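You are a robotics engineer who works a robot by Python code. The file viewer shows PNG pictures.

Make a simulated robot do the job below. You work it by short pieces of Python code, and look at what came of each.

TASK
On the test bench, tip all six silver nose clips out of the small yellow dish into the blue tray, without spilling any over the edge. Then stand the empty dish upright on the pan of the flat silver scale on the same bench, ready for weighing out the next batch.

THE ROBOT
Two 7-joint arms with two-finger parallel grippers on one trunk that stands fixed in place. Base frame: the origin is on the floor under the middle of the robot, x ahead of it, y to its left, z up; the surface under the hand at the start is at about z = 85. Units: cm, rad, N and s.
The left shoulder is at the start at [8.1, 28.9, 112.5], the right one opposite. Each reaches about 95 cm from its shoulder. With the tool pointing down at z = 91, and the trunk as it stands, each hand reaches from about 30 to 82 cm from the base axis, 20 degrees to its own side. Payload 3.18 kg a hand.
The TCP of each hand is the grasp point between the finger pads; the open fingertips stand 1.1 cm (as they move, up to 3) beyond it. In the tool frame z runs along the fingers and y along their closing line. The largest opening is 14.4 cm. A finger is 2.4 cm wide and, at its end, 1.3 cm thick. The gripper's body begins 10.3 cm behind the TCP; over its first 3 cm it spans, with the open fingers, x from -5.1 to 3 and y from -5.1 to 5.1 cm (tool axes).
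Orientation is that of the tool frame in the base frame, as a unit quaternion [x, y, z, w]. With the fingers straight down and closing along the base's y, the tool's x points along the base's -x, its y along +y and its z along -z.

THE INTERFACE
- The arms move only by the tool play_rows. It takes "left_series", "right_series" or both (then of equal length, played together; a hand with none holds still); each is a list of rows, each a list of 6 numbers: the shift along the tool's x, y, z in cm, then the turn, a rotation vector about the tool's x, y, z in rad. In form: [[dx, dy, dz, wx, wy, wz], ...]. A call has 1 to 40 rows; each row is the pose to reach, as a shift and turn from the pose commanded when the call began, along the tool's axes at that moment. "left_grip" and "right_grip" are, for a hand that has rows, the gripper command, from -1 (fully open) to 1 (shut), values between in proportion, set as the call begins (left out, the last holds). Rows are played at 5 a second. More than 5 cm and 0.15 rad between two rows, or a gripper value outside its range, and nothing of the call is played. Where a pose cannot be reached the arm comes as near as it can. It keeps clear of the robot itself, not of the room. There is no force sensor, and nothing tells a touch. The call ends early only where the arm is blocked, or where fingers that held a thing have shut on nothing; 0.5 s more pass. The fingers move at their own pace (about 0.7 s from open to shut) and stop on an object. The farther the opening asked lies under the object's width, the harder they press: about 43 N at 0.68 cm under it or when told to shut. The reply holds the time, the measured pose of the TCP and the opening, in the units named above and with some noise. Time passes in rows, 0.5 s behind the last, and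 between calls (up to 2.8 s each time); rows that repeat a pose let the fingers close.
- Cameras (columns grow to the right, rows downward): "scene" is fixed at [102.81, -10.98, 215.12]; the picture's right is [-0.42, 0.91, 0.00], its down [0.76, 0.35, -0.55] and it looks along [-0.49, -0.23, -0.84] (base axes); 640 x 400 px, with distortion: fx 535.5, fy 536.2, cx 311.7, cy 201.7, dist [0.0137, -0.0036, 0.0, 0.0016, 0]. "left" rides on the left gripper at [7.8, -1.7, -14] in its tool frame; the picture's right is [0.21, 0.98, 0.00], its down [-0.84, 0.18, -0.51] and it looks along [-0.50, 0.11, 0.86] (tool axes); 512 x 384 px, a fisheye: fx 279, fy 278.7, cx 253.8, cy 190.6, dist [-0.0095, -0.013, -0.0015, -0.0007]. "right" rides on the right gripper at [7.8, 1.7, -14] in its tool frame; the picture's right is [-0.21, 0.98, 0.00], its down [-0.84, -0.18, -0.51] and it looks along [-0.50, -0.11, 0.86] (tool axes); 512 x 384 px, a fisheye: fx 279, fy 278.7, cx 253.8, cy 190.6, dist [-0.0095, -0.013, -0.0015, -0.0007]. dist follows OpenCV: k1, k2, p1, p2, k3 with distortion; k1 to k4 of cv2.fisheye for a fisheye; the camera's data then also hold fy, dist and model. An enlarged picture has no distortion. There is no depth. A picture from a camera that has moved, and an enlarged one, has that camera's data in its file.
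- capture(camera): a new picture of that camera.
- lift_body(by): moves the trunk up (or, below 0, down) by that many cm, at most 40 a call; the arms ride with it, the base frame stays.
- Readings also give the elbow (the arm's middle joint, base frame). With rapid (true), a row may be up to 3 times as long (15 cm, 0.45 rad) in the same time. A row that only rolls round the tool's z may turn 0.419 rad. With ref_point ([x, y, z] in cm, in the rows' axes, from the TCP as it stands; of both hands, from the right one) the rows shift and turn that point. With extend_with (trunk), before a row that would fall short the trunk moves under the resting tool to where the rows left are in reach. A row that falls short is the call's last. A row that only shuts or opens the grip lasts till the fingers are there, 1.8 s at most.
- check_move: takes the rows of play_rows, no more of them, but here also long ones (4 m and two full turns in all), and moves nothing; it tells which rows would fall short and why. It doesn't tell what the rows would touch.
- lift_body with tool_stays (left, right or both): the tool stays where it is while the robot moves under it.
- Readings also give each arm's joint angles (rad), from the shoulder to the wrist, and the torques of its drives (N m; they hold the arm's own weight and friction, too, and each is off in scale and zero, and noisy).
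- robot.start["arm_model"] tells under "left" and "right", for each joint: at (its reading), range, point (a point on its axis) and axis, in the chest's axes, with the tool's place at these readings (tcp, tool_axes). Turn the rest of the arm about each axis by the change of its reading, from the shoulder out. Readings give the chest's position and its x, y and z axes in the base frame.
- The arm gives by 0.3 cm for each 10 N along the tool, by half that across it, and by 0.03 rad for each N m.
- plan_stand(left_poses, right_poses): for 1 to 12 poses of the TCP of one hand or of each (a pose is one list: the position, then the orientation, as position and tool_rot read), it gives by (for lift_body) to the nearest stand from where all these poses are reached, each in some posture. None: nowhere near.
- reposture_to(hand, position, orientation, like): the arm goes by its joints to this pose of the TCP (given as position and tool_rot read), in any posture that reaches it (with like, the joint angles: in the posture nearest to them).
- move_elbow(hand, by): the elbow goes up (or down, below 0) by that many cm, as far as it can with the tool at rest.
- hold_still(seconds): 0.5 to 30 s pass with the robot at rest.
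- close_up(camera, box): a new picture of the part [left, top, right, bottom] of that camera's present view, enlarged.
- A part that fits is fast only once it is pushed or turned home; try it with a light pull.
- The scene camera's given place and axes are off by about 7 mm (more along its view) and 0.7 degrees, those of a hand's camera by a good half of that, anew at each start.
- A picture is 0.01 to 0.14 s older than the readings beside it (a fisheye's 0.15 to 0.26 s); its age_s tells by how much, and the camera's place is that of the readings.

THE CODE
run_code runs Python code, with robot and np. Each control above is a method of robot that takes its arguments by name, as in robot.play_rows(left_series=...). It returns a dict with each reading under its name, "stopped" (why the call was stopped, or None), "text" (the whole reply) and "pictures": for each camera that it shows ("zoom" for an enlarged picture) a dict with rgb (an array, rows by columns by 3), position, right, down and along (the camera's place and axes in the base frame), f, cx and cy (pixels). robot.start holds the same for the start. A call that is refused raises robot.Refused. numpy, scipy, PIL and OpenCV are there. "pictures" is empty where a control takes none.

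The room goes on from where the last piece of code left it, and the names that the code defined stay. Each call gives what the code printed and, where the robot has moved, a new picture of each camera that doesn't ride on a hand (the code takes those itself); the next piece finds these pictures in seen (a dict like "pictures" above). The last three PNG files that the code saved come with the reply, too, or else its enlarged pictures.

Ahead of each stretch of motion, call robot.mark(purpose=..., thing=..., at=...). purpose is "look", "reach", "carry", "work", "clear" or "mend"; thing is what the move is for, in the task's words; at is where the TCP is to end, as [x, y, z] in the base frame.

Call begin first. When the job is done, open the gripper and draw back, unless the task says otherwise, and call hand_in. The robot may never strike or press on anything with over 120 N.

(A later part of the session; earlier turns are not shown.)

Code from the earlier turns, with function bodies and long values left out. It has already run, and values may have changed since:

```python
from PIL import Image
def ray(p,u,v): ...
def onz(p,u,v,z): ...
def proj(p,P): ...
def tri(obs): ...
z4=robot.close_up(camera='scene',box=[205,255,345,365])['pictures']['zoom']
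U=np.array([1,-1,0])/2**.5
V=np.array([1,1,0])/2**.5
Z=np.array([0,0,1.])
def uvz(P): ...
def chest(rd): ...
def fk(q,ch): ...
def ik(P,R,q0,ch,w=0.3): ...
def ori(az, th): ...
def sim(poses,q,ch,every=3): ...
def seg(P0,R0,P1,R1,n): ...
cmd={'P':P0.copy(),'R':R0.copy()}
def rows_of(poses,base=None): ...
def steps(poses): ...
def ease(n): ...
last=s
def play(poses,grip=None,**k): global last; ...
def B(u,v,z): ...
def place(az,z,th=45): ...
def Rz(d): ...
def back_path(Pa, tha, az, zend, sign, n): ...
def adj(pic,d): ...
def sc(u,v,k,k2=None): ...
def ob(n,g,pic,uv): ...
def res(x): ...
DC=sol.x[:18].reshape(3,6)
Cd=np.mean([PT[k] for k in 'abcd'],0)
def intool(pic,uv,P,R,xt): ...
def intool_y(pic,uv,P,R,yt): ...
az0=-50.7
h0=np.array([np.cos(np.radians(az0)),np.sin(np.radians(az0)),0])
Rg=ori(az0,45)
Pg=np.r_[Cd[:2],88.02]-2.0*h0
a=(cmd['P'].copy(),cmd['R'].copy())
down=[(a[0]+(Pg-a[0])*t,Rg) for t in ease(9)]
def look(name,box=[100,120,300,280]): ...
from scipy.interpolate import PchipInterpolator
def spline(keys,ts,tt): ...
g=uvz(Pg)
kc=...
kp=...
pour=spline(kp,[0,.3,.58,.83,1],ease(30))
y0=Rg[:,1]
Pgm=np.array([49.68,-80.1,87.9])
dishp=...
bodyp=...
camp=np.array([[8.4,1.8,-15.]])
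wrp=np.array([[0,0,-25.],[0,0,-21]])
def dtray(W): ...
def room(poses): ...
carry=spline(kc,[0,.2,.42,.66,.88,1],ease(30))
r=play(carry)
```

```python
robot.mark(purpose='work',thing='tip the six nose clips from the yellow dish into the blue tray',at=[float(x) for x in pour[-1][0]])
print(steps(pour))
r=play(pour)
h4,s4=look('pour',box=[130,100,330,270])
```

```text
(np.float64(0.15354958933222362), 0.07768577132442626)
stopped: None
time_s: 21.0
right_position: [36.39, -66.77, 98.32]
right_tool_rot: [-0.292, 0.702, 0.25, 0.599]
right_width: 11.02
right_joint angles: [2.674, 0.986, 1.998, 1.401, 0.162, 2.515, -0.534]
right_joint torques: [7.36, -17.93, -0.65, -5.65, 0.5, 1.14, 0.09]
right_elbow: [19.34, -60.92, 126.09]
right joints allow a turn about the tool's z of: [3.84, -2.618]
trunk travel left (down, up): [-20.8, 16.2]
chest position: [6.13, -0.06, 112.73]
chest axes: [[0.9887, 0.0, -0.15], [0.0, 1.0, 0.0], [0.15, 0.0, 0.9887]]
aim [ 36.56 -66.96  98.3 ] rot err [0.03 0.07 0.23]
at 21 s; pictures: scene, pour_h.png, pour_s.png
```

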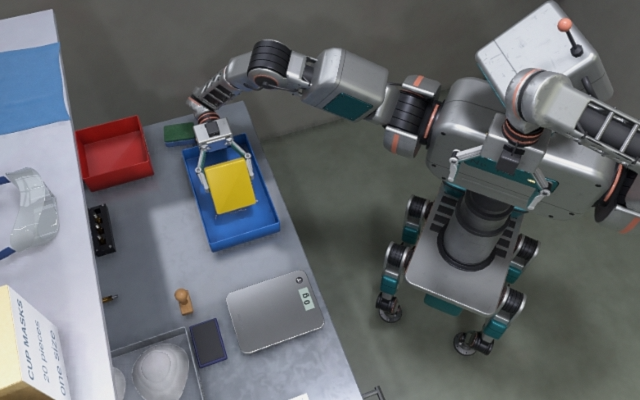

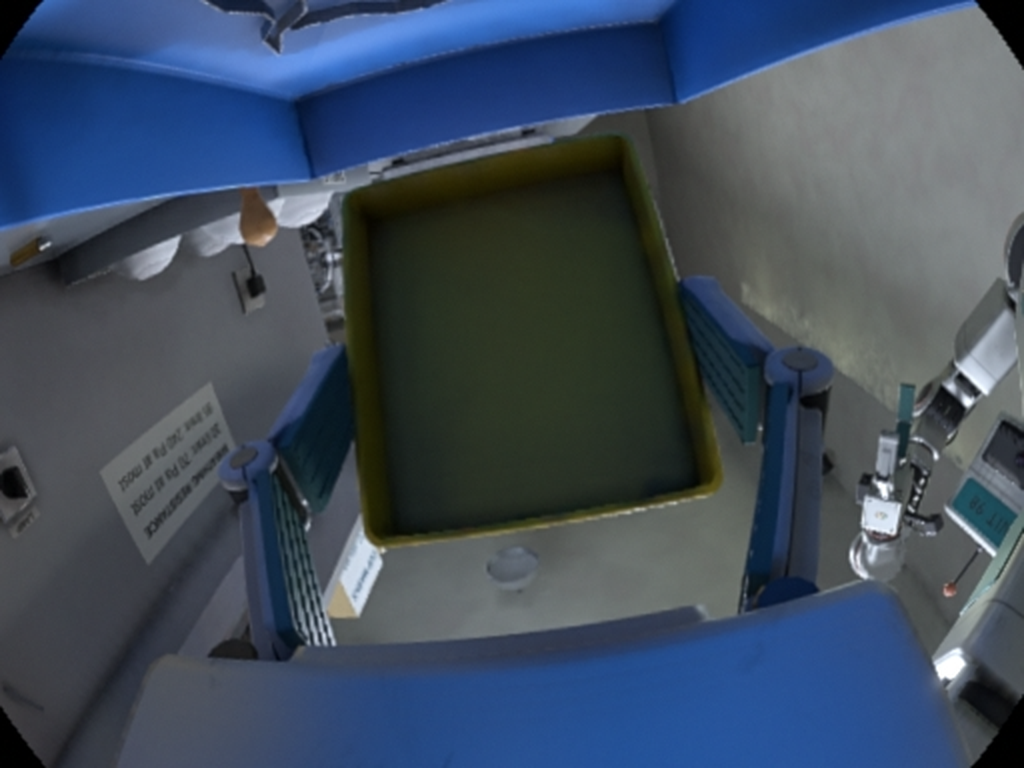

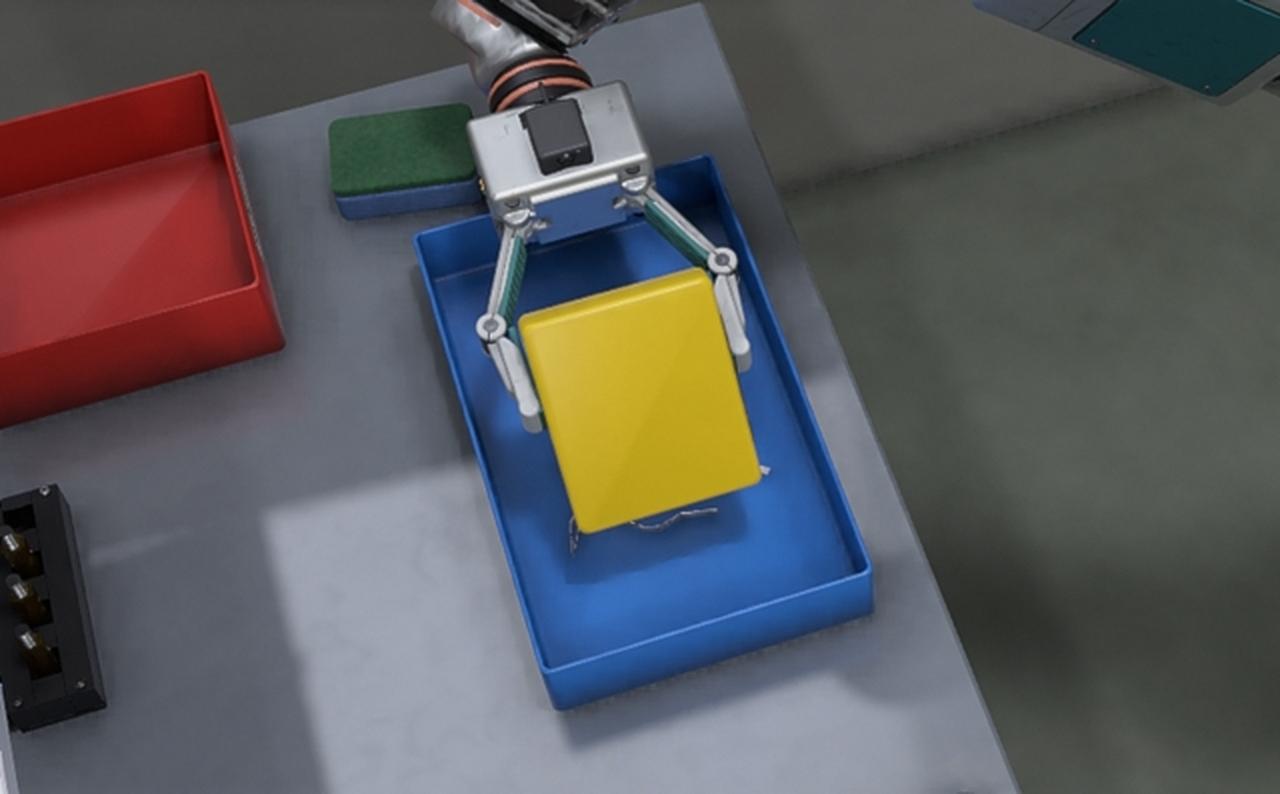

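```python
e=robot.close_up(camera='right',box=[155,55,375,285])['pictures']['zoom']
Image.fromarray((255*(e['rgb']/255.)**0.6).astype('uint8')).resize((900,900),Image.LANCZOS).save('empty.png')
qn=np.array(last['right_joint angles']);chn=chest(last)
Sc=B(74.2,14,0)
def to_scale(az,zmid=106,zend=94,n=20,thm=65,rollend=.85):
    Pe,Re=place(az,zend);e=uvz(Pe)
    # u,v,z,heading,lean,roll
    k=[(73.2,-21.5,98.3,45,81,180),(73.2,-20,zmid-1.5,45,76,172),(73.6,-7,zmid,(45+az)/2,thm,90),(e[0],e[1]-4,zend+4,az,48,10),(*e,az,45,0)]
    f=PchipInterpolator([0,.2,.52,.85,1],np.array(k,float))
    return [(B(*k[:3]),ori(k[3],k[4])@Rz(k[5])) for k in f(ease(n))]
for az in(45,55,35):
  for zmid,thm in((106,65),(104,50),(112,75)):
    path=to_scale(az,zmid,thm=thm)+[place(az,90)]
    print(az,zmid,thm,room(path),robot.check_move(right_series=rows_of(path))['text'])
    q=sim(path,qn,chn,100)
```

```text
45 106 65 {'dish': np.float64(4.2), 'body': np.float64(7.1), 'cam': np.float64(2.1), 'wrist': np.float64(6.2)} every row is in reach
20 q [ 2.47  0.26  2.57  1.78  1.08  1.22 -2.78] e 0.00 elb [ 35.46 -39.82 134.06] wr [ 74.2   -5.74 107.76]
45 104 50 {'dish': np.float64(3.4), 'body': np.float64(6.8), 'cam': np.float64(2.1), 'wrist': np.float64(6.1)} every row is in reach
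20 q [ 2.47  0.26  2.57  1.78  1.08  1.22 -2.78] e 0.00 elb [ 35.46 -39.82 134.06] wr [ 74.2   -5.74 107.76]
45 112 75 {'dish': np.float64(4.3), 'body': np.float64(7.4), 'cam': np.float64(2.3), 'wrist': np.float64(6.6)} every row is in reach
20 q [ 2.47  0.26  2.57  1.78  1.08  1.22 -2.78] e 0.00 elb [ 35.46 -39.82 134.06] wr [ 74.2   -5.74 107.76]
55 106 65 {'dish': np.float64(4.2), 'body': np.float64(7.1), 'cam': np.float64(2.1), 'wrist': np.float64(6.2)} right hand would fall short: row 17, 18, 19, 20, 21 (row 17: the arm would meet the robot's body; short by 0.6 cm and 2.217 rad; another posture of the arm reaches the last pose; with extend_with the robot looks for a place from which the rows are in reach)
20 q [ 2.41  0.29  2.57  1.63  0.89  1.36 -2.82] e 0.00 elb [ 36.35 -40.84 132.3 ] wr [ 77.62  -5.44 107.75]
55 104 50 {'dish': np.float64(3.4), 'body': np.float64(6.8), 'cam': np.float64(2.1), 'wrist': np.float64(6.1)} right hand would fall short: row 17, 18, 19, 20, 21 (row 17: the arm would meet the robot's body; short by 0.6 cm and 2.217 rad; another posture of the arm reaches the last pose; with extend_with the robot looks for a place from which the rows are in reach)
20 q [ 2.41  0.29  2.57  1.63  0.89  1.36 -2.82] e 0.00 elb [ 36.35 -40.84 132.3 ] wr [ 77.62  -5.44 107.75]
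55 112 75 {'dish': np.float64(4.3), 'body': np.float64(7.4), 'cam': np.float64(2.3), 'wrist': np.float64(6.6)} right hand would fall short: row 17, 18, 19, 20, 21 (row 17: the arm would meet the robot's body; short by 0.6 cm and 2.217 rad; another posture of the arm reaches the last pose; with extend_with the robot looks for a place from which the rows are in reach)
20 q [ 2.41  0.29  2.57  1.63  0.89  1.36 -2.82] e 0.00 elb [ 36.35 -40.84 132.3 ] wr [ 77.62  -5.44 107.75]
35 106 65 {'dish': np.float64(4.2), 'body': np.float64(7.1), 'cam': np.float64(2.1), 'wrist': np.float64(6.2)} every row is in reach
20 q [ 2.5   0.21  2.57  1.9   1.3   1.11 -2.77] e 0.00 elb [ 35.02 -38.05 135.38] wr [ 70.77  -5.44 107.76]
35 104 50 {'dish': np.float64(3.4), 'body': np.float64(6.8), 'cam': np.float64(2.1), 'wrist': np.float64(6.1)} every row is in reach
20 q [ 2.5   0.21  2.57  1.9   1.3   1.11 -2.77] e 0.00 elb [ 35.02 -38.05 135.38] wr [ 70.77  -5.44 107.76]
35 112 75 {'dish': np.float64(4.3), 'body': np.float64(7.4), 'cam': np.float64(2.3), 'wrist': np.float64(6.6)} every row is in reach
20 q [ 2.5   0.21  2.57  1.9   1.3   1.11 -2.77] e 0.00 elb [ 35.02 -38.05 135.38] wr [ 70.77  -5.44 107.76]
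at 21 s; pictures: scene, empty.png
```

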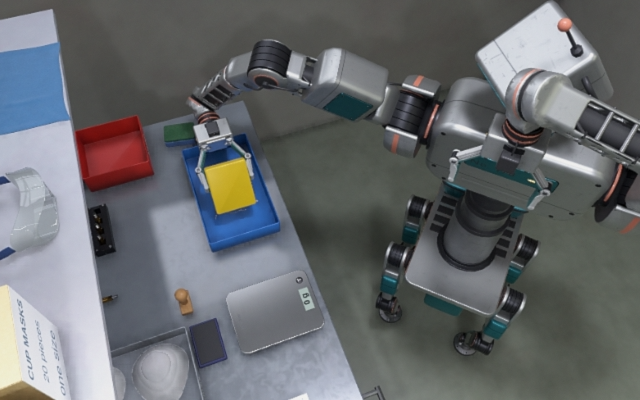

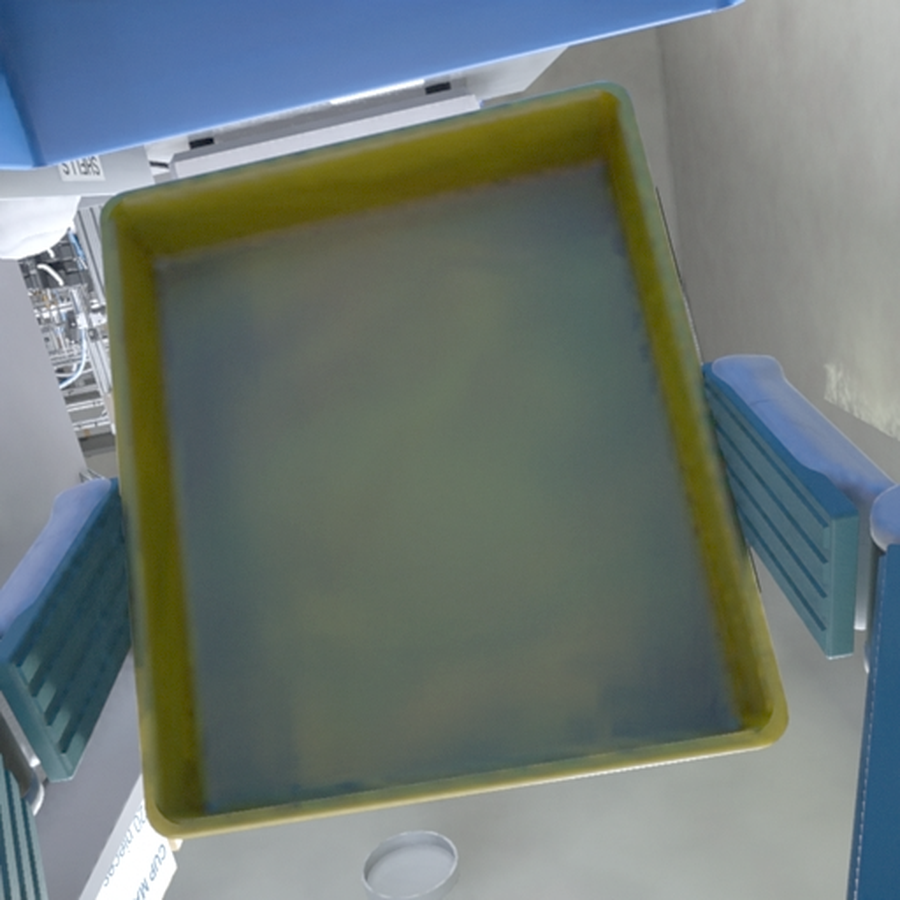

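```python
def trap(n,a=.22):
    t=(np.arange(n)+.5)/n;w=np.minimum(1,np.minimum(t,1-t)/a);w=np.sin(w*np.pi/2);return np.cumsum(w)/w.sum()
azp=44
Pe,Re=place(azp,93.5);e=uvz(Pe)
k=[(73.2,-21.5,98.3,45,81,180),(73.2,-20,104.5,45,76,171),(73.6,-7,106,45,65,90),(e[0],e[1]-3.5,97.5,azp,48,10),(*e,azp,45,0)]
f=PchipInterpolator([0,.17,.52,.86,1],np.array(k,float))
path=[(B(*k[:3]),ori(k[3],k[4])@Rz(k[5])) for k in f(trap(38))]
print(steps(path),room(path))
Pf=place(azp,89.6)[0]
chk=robot.check_move(right_series=rows_of(path+[(Pf,Re),(Pf+12*Z-7*V,Re)]))['text'];print(chk)
if chk.startswith('every') and steps(path)[1]<0.15:
    robot.mark(purpose='carry',thing='empty yellow dish, to the pan of the flat silver scale',at=[float(x) for x in place(azp,90)[0]])
    r=play(path)
    h5,s5=look('above',box=[190,220,350,370])
    tz=robot.close_up(camera='scene',box=[175,130,290,255])['pictures']['zoom']
    Image.fromarray(tz['rgb']).resize((1280,794),Image.LANCZOS).save('tray.png')
```

```text
(np.float64(1.8507422298371325), 0.15473429918593684) {'dish': np.float64(4.1), 'body': np.float64(7.0), 'cam': np.float64(2.0), 'wrist': np.float64(6.1)}
every row is in reach
at 21 s; pictures: scene
```

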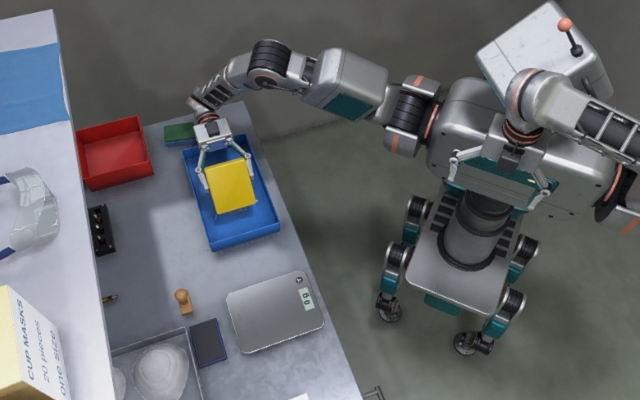

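```python
path=[(B(*k[:3]),ori(k[3],k[4])@Rz(k[5])) for k in f(trap(40,.2))]
print(steps(path))
robot.mark(purpose='carry',thing='empty yellow dish, to the pan of the flat silver scale',at=[float(x) for x in place(azp,90)[0]])
r=play(path)
h5,s5=look('above',box=[190,220,350,370])
tz=robot.close_up(camera='scene',box=[175,130,290,255])['pictures']['zoom']
Image.fromarray(tz['rgb']).resize((1280,794),Image.LANCZOS).save('tray.png')
```

```text
(np.float64(1.7258097007178983), 0.1445529948601017)
stopped: None
time_s: 29.4
right_position: [60.9, -43.73, 93.49]
right_tool_rot: [0.856, 0.345, 0.357, -0.144]
right_width: 11.02
right_joint angles: [2.456, 0.12, 2.435, 1.805, 1.098, 1.407, -2.813]
right_joint torques: [19.76, -5.31, -3.65, -6.09, 0.7, 0.84, 0.15]
right_elbow: [36.15, -35.43, 135.05]
right joints allow a turn about the tool's z of: [0.175, -0.175]
trunk travel left (down, up): [-20.8, 16.2]
chest position: [6.12, -0.06, 112.77]
chest axes: [[0.9888, 0.0, -0.1491], [0.0, 1.0, 0.0], [0.1491, 0.0, 0.9888]]
aim [ 60.93 -43.96  93.5 ] rot err [ 0.2  -0.2  -0.09]
at 29 s; pictures: scene, above_h.png, above_s.png, tray.png
```

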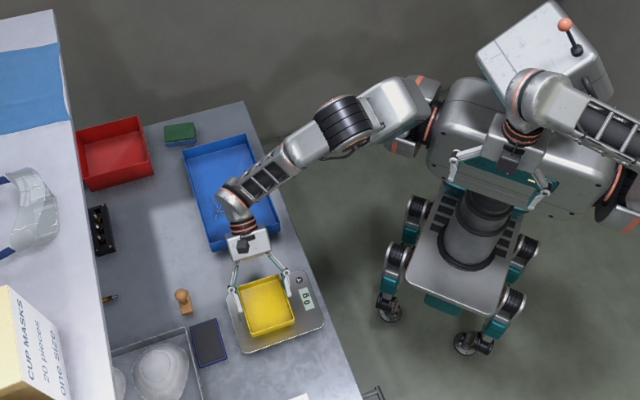

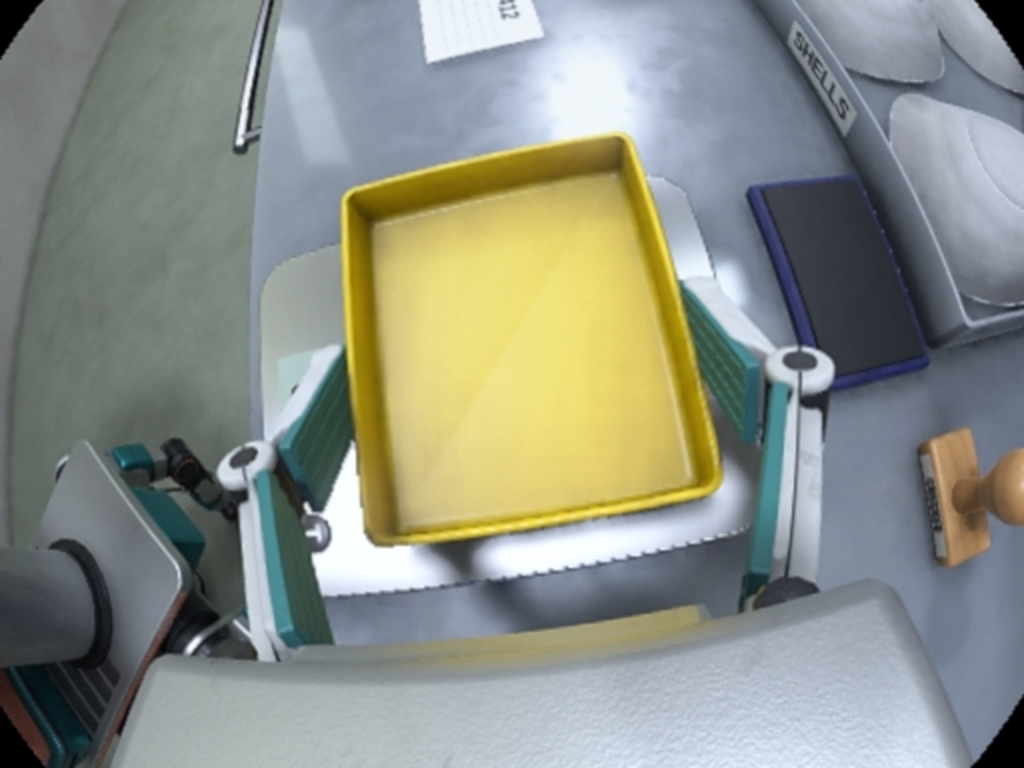

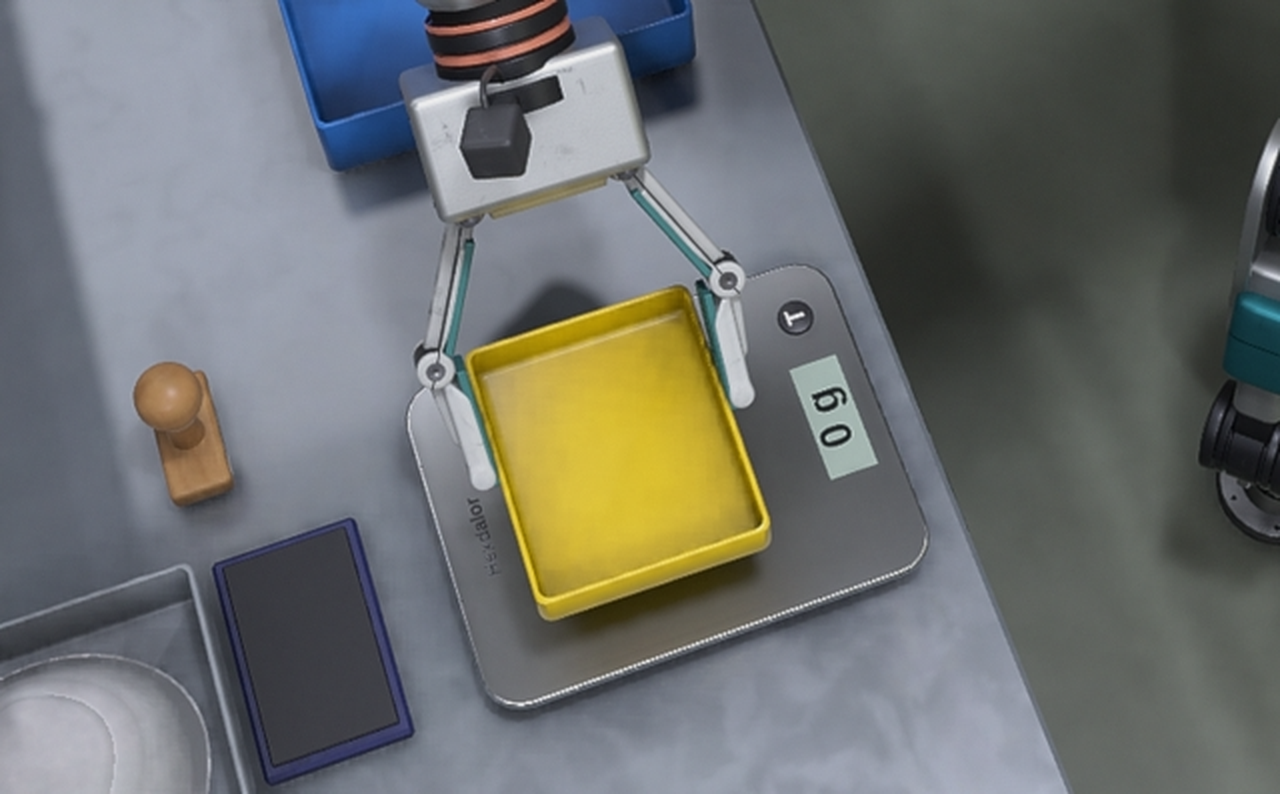

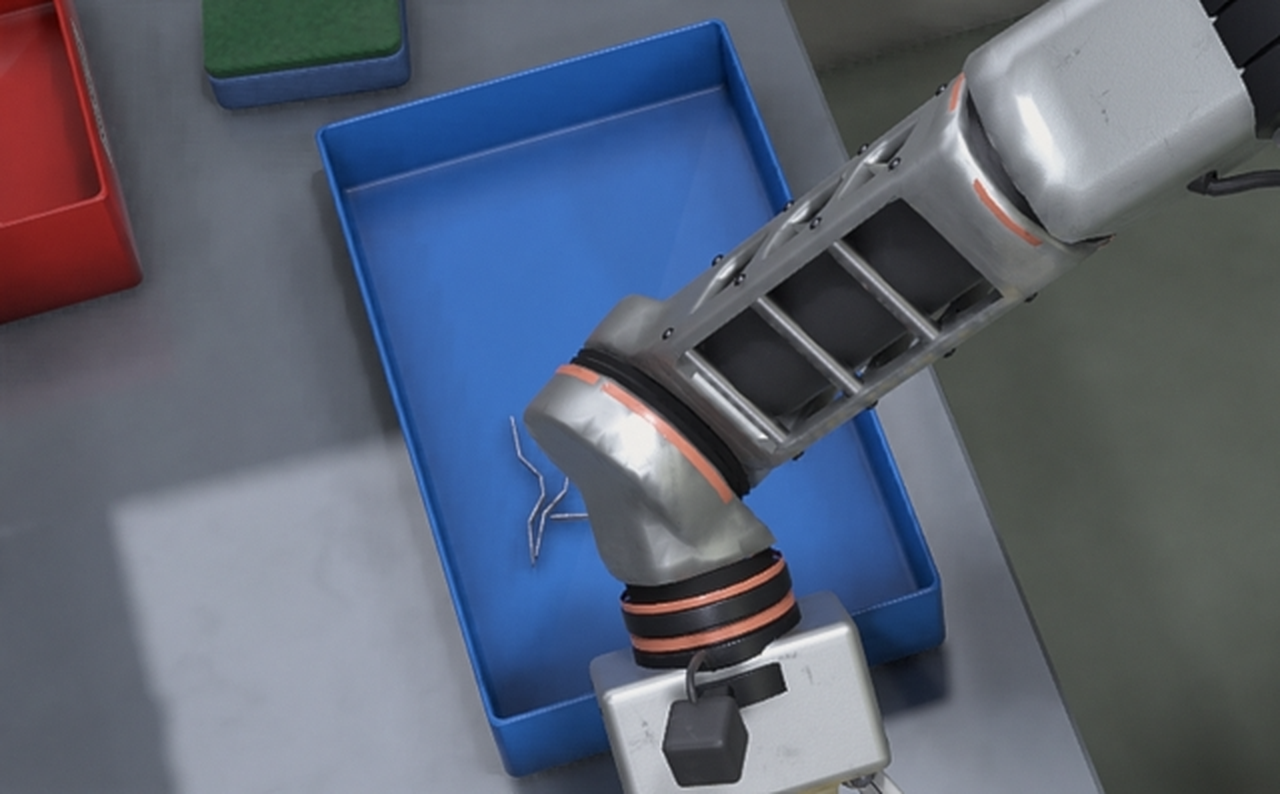

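```python
e1=robot.close_up(camera='right',box=[110,160,200,300])['pictures']['zoom']
Image.fromarray(e1['rgb']).resize((1024,1024),Image.LANCZOS).save('e1.png')
l1=robot.close_up(camera='left',box=[30,90,140,200])['pictures']['zoom']
Image.fromarray(l1['rgb']).resize((1024,1024),Image.LANCZOS).save('l1.png')
print(tri([(adj(z4,DC[0]),*sc(928,379,2)),(adj(h5,DC[1]),*sc(278,357,2))]))
print('ink',tri([(adj(z4,DC[0]),*sc(296,748,2)),(adj(h5,DC[1]),*sc(748,188,2))]))
```

```text
(array([ 56.25, -32.16,  87.31]), [0.031461204726432546, 0.03146120472643189])
ink (array([ 76.4 , -46.03,  85.61]), [0.1461903829455382, 0.1461903829455261])
at 29 s; pictures: e1.png, l1.png
```

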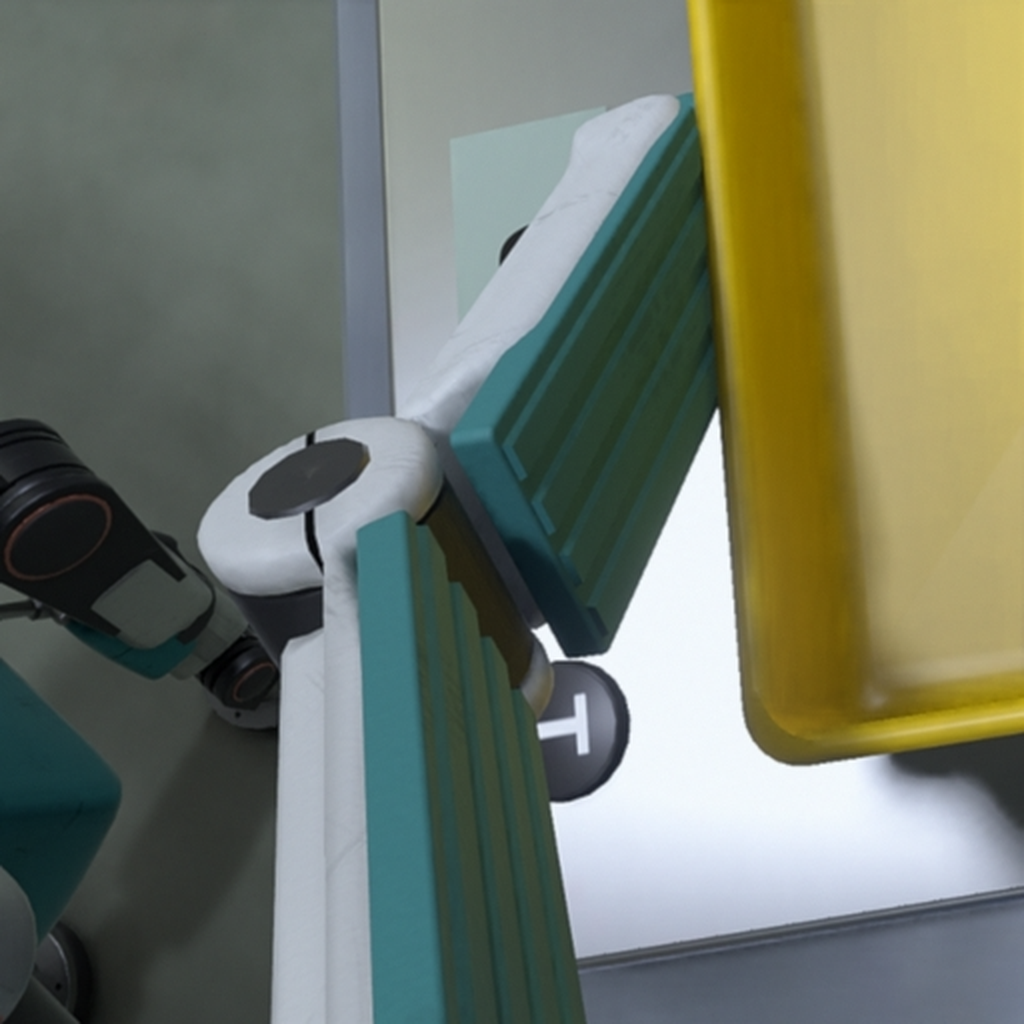

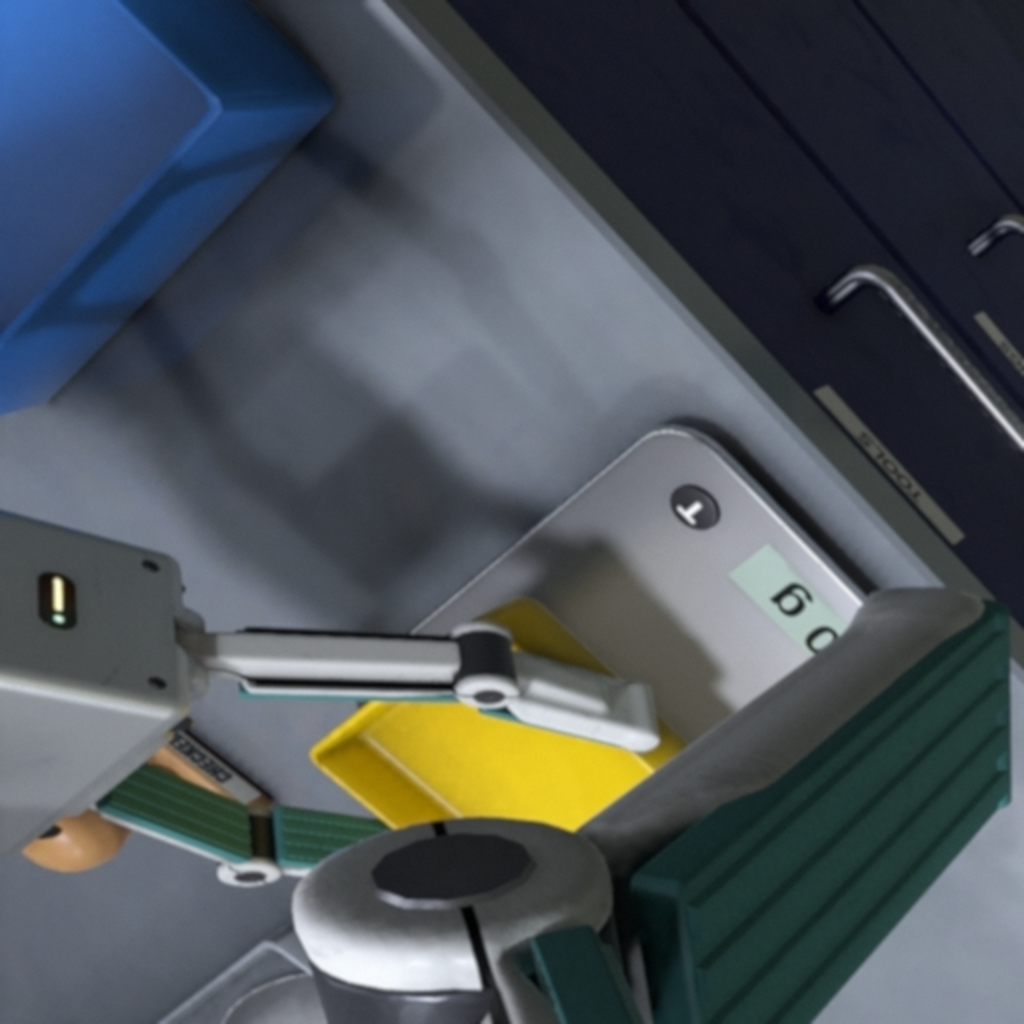

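```python
S_,H_,L_=adj(z4,DC[0]),adj(e1,DC[1]),adj(l1,DC[2])
print(tri([(S_,*sc(928,379,2)),(H_,*sc(450,140,2))]))
print(tri([(S_,*sc(864,401,2)),(H_,*sc(605,107,2))]))
print(tri([(S_,*sc(805,182,2)),(H_,*sc(583,724,2)),(L_,*sc(684,516,2))]))
print(tri([(H_,*sc(583,724,2)),(L_,*sc(684,516,2))]))
print(tri([(S_,*sc(808,252,2)),(L_,*sc(729,576,2))]),tri([(S_,*sc(871,231,2)),(L_,*sc(768,544,2))]))
# held dish rim corner by the same two cameras, against the grasp geometry
print(tri([(adj(s5,DC[0]),*sc(467,354,2)),(L_,*sc(311,755,2))]),'expected z',93.49-0.33)
for n,(a,b) in dict(c1=(272,285),c2=(840,95),c3=(1012,512),c4=(405,727)).items(): print(n,uvz(onz(S_,*sc(a,b,2),87.1)))
```

```text
(array([ 56.17, -32.18,  87.17]), [0.05292257953795862, 0.05292257953797365])
(array([ 57.83, -33.85,  87.17]), [0.07236145037551223, 0.0723614503755106])
(array([ 51.43, -39.21,  87.58]), [0.05772328252556986, 0.04706000813305623, 0.03340368222856681])
(array([ 51.4 , -39.17,  87.59]), [0.021411654180127814, 0.021411654180124123])
(array([ 53.74, -38.01,  87.21]), [0.050886983121521574, 0.05088698312153337]) (array([ 52.05, -36.35,  87.19]), [0.027964182270126002, 0.027964182270137566])
(array([ 61.59, -50.75,  93.27]), [0.05525229006883016, 0.055252290068812396]) expected z 93.16
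c1 [83.13  5.69 87.1 ]
c2 [61.75  5.6  87.1 ]
c3 [61.48 22.47 87.1 ]
c4 [83.04 22.47 87.1 ]
at 29 s; pictures: none, as the robot has not moved
```

```python
Pf=place(azp,90.0)[0]
a=cmd['P'].copy()
robot.mark(purpose='carry',thing='empty yellow dish, onto the pan of the flat silver scale',at=[float(x) for x in Pf])
r=play([(a+(Pf-a)*t,Re) for t in ease(7)])
h6,s6=look('set',box=[190,220,350,370])
```

```text
stopped: None
time_s: 31.2
right_position: [60.83, -43.7, 90.08]
right_tool_rot: [0.856, 0.344, 0.358, -0.144]
right_width: 11.02
right_joint angles: [2.391, 0.15, 2.468, 1.798, 1.155, 1.379, -2.868]
right_joint torques: [20.16, -4.06, -3.63, -4.78, 0.72, 0.78, 0.09]
right_elbow: [37.59, -36.06, 132.71]
right joints allow a turn about the tool's z of: [0.349, -0.175]
trunk travel left (down, up): [-20.8, 16.2]
chest position: [6.12, -0.06, 112.77]
chest axes: [[0.9888, 0.0, -0.1491], [0.0, 1.0, 0.0], [0.1491, 0.0, 0.9888]]
aim [ 60.93 -43.96  90.  ] rot err [ 0.28 -0.28 -0.21]
at 31 s; pictures: scene, set_h.png, set_s.png
```

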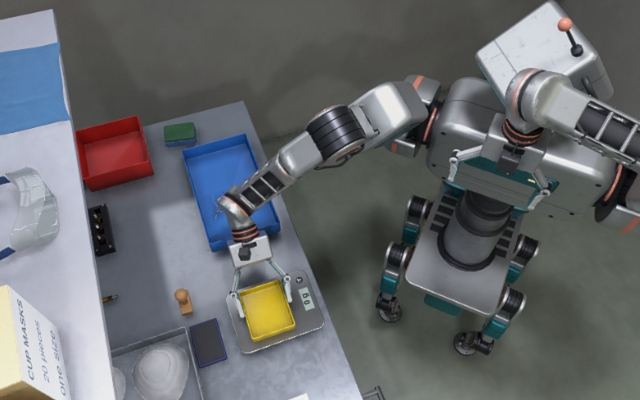

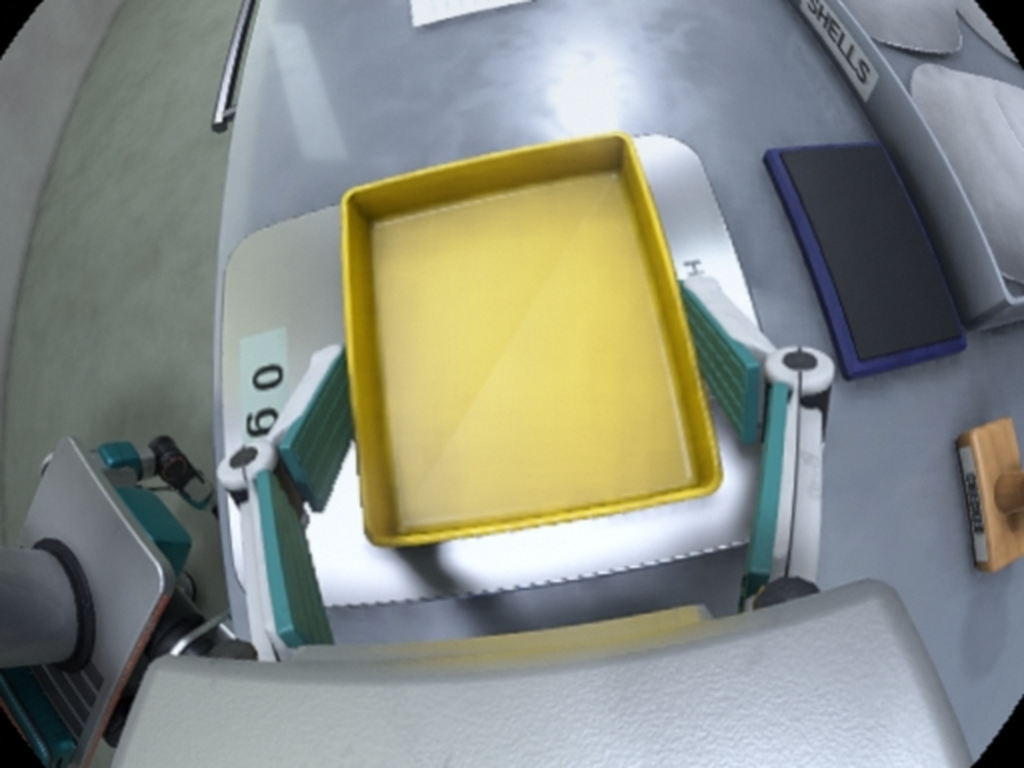

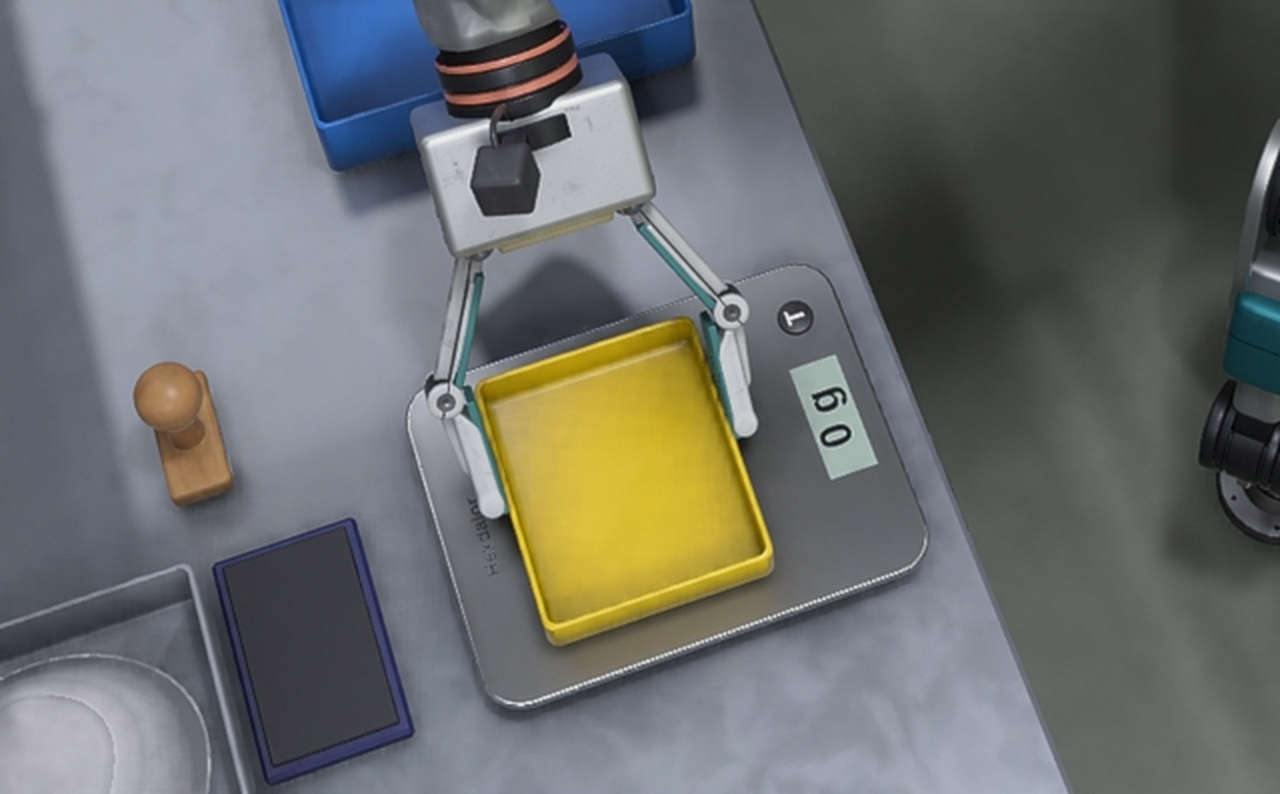

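```python
Pf2=Pf-0.2*Z
Pb=Pf2-Re[:,2]*20+2*Z
back=[(Pf2+(Pb-Pf2)*t,Re) for t in ease(11)]
chk=robot.check_move(right_series=rows_of([(Pf2,Re)]+back))['text'];print(chk)
robot.mark(purpose='carry',thing='empty yellow dish, onto the pan of the flat silver scale',at=[float(x) for x in Pf2])
r=play([(Pf2,Re)])
z=robot.close_up(camera='scene',box=[190,220,350,370])['pictures']['zoom'];Image.fromarray(z['rgb']).save('touch.png')
if chk.startswith('every') and r['stopped'] is None:
    robot.mark(purpose='clear',thing='empty yellow dish on the scale',at=[float(x) for x in Pb])
    r=play([(Pf2,Re)],grip=-1)
    if r['right_width']>13: r=play(back)
z=robot.close_up(camera='scene',box=[205,255,345,365])['pictures']['zoom'];Image.fromarray(z['rgb']).resize((1280,794),Image.LANCZOS).save('scale_end.png')
tz=robot.close_up(camera='scene',box=[175,130,290,255])['pictures']['zoom']
Image.fromarray(tz['rgb']).resize((1280,794),Image.LANCZOS).save('tray_end.png')
```

```text
every row is in reach
stopped: None
time_s: 32.1
right_position: [60.74, -43.9, 89.76]
right_tool_rot: [0.856, 0.344, 0.358, -0.144]
right_width: 11.02
right_joint angles: [2.386, 0.154, 2.47, 1.792, 1.157, 1.379, -2.869]
right_joint torques: [19.51, -3.98, -3.94, -5.22, 0.73, 0.8, -0.01]
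right_elbow: [37.76, -36.31, 132.8]
right joints allow a turn about the tool's z of: [0.349, -0.175]
trunk travel left (down, up): [-20.8, 16.2]
chest position: [6.12, -0.07, 112.77]
chest axes: [[0.9888, 0.0, -0.1491], [0.0, 1.0, 0.0001], [0.1491, -0.0001, 0.9888]]
aim [ 60.93 -43.96  89.8 ] rot err [ 0.28 -0.28 -0.21]
stopped: None
time_s: 32.6
right_position: [60.74, -43.88, 89.78]
right_tool_rot: [0.858, 0.345, 0.353, -0.144]
right_width: 14.43
right_joint angles: [2.384, 0.147, 2.466, 1.791, 1.154, 1.379, -2.857]
right_joint torques: [20.79, -4.42, -3.56, -4.93, 0.67, 0.74, -0.01]
right_elbow: [37.57, -35.97, 132.57]
right joints allow a turn about the tool's z of: [0.349, -0.175]
trunk travel left (down, up): [-20.8, 16.2]
chest position: [6.11, -0.06, 112.78]
chest axes: [[0.9888, 0.0, -0.149], [0.0, 1.0, 0.0], [0.149, 0.0, 0.9888]]
aim [ 60.93 -43.96  89.8 ] rot err [ 0.01  0.28 -0.11]
stopped: None
time_s: 35.3
right_position: [50.67, -53.77, 105.87]
right_tool_rot: [0.857, 0.345, 0.354, -0.145]
right_width: 14.43
right_joint angles: [2.765, 0.236, 2.155, 1.778, 0.628, 1.635, -2.794]
right_joint torques: [14.1, -9.44, -2.88, -7.12, 0.56, 0.84, 0.02]
right_elbow: [27.07, -39.93, 141.85]
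right joints allow a turn about the tool's z of: [0.873, -0.349]
trunk travel left (down, up): [-20.8, 16.2]
chest position: [6.11, -0.06, 112.77]
chest axes: [[0.9888, 0.0, -0.1491], [0.0, 1.0, 0.0], [0.1491, 0.0, 0.9888]]
aim [ 50.76 -53.78 105.94] rot err [ 0.17  0.18 -0.04]
at 35 s; pictures: scene, touch.png, scale_end.png, tray_end.png
```

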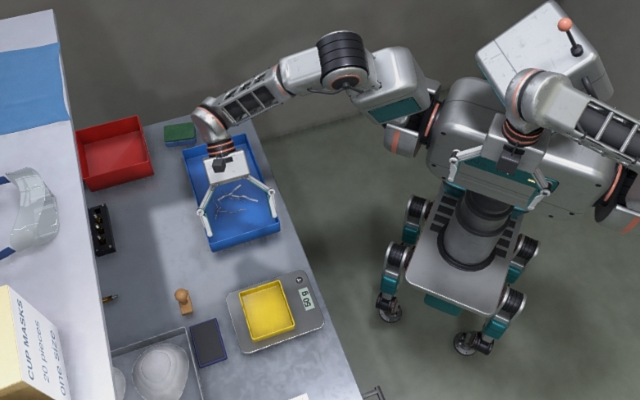

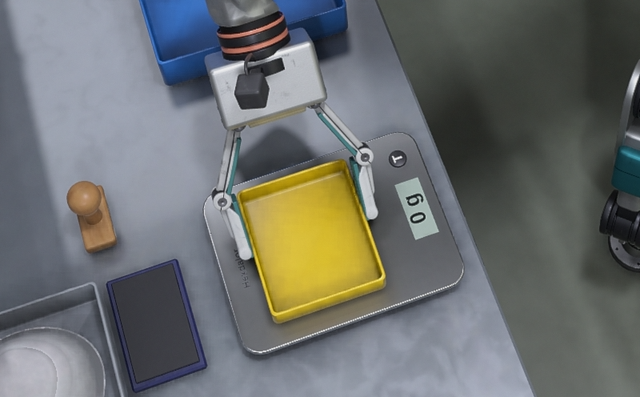

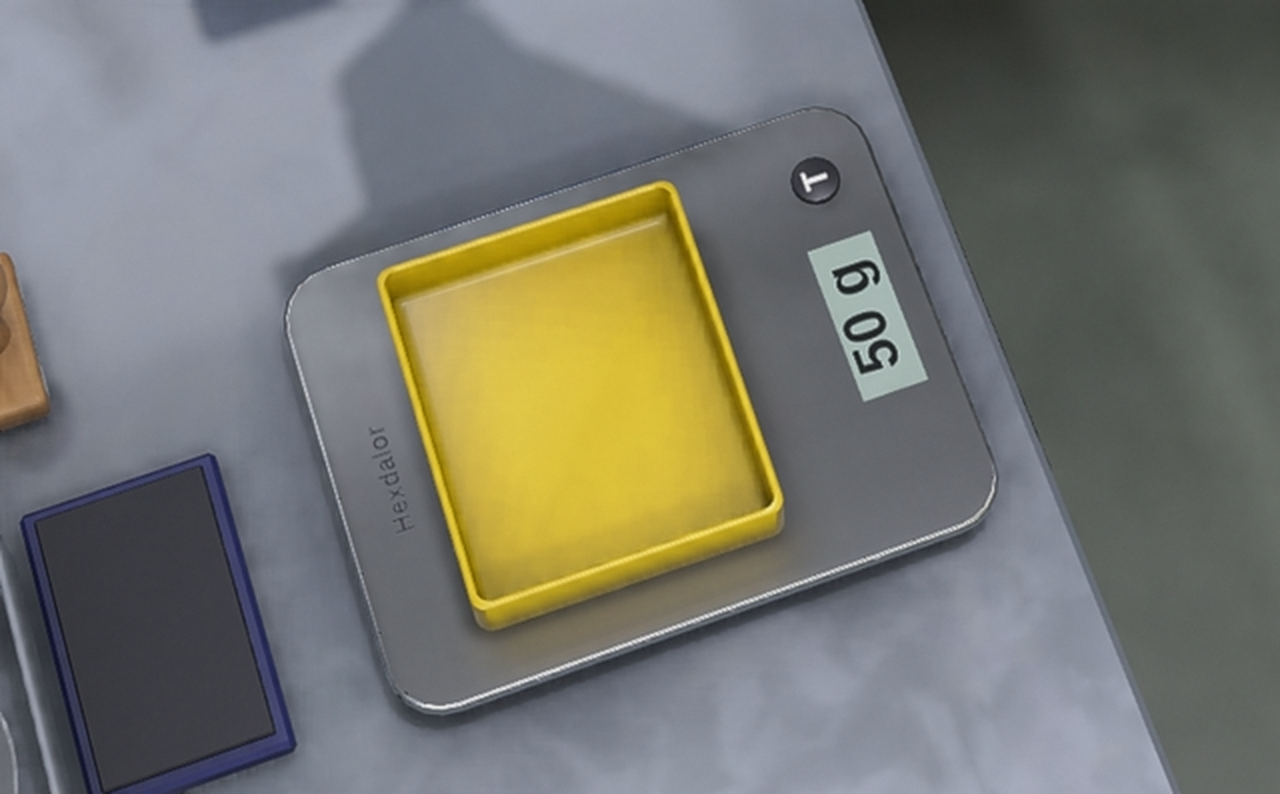

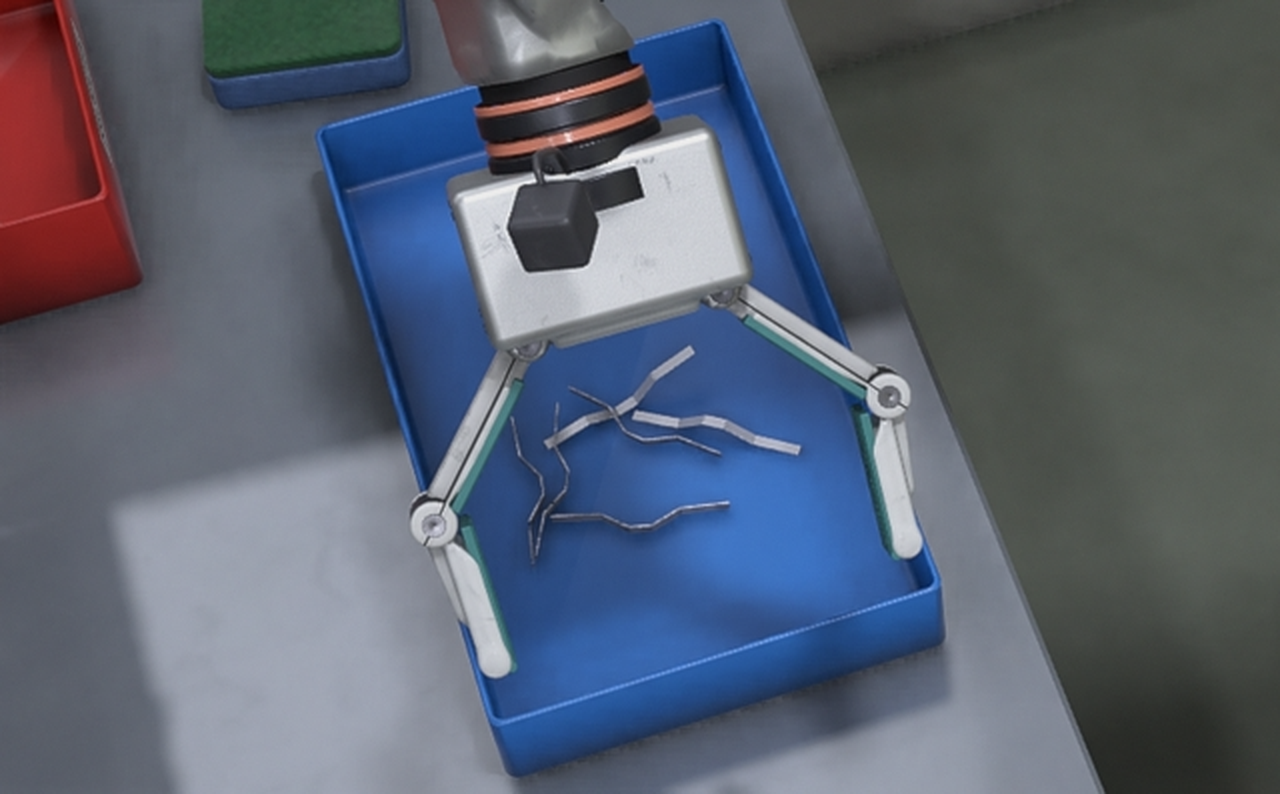

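Request:
hand_in()

```text
Handed in.
```

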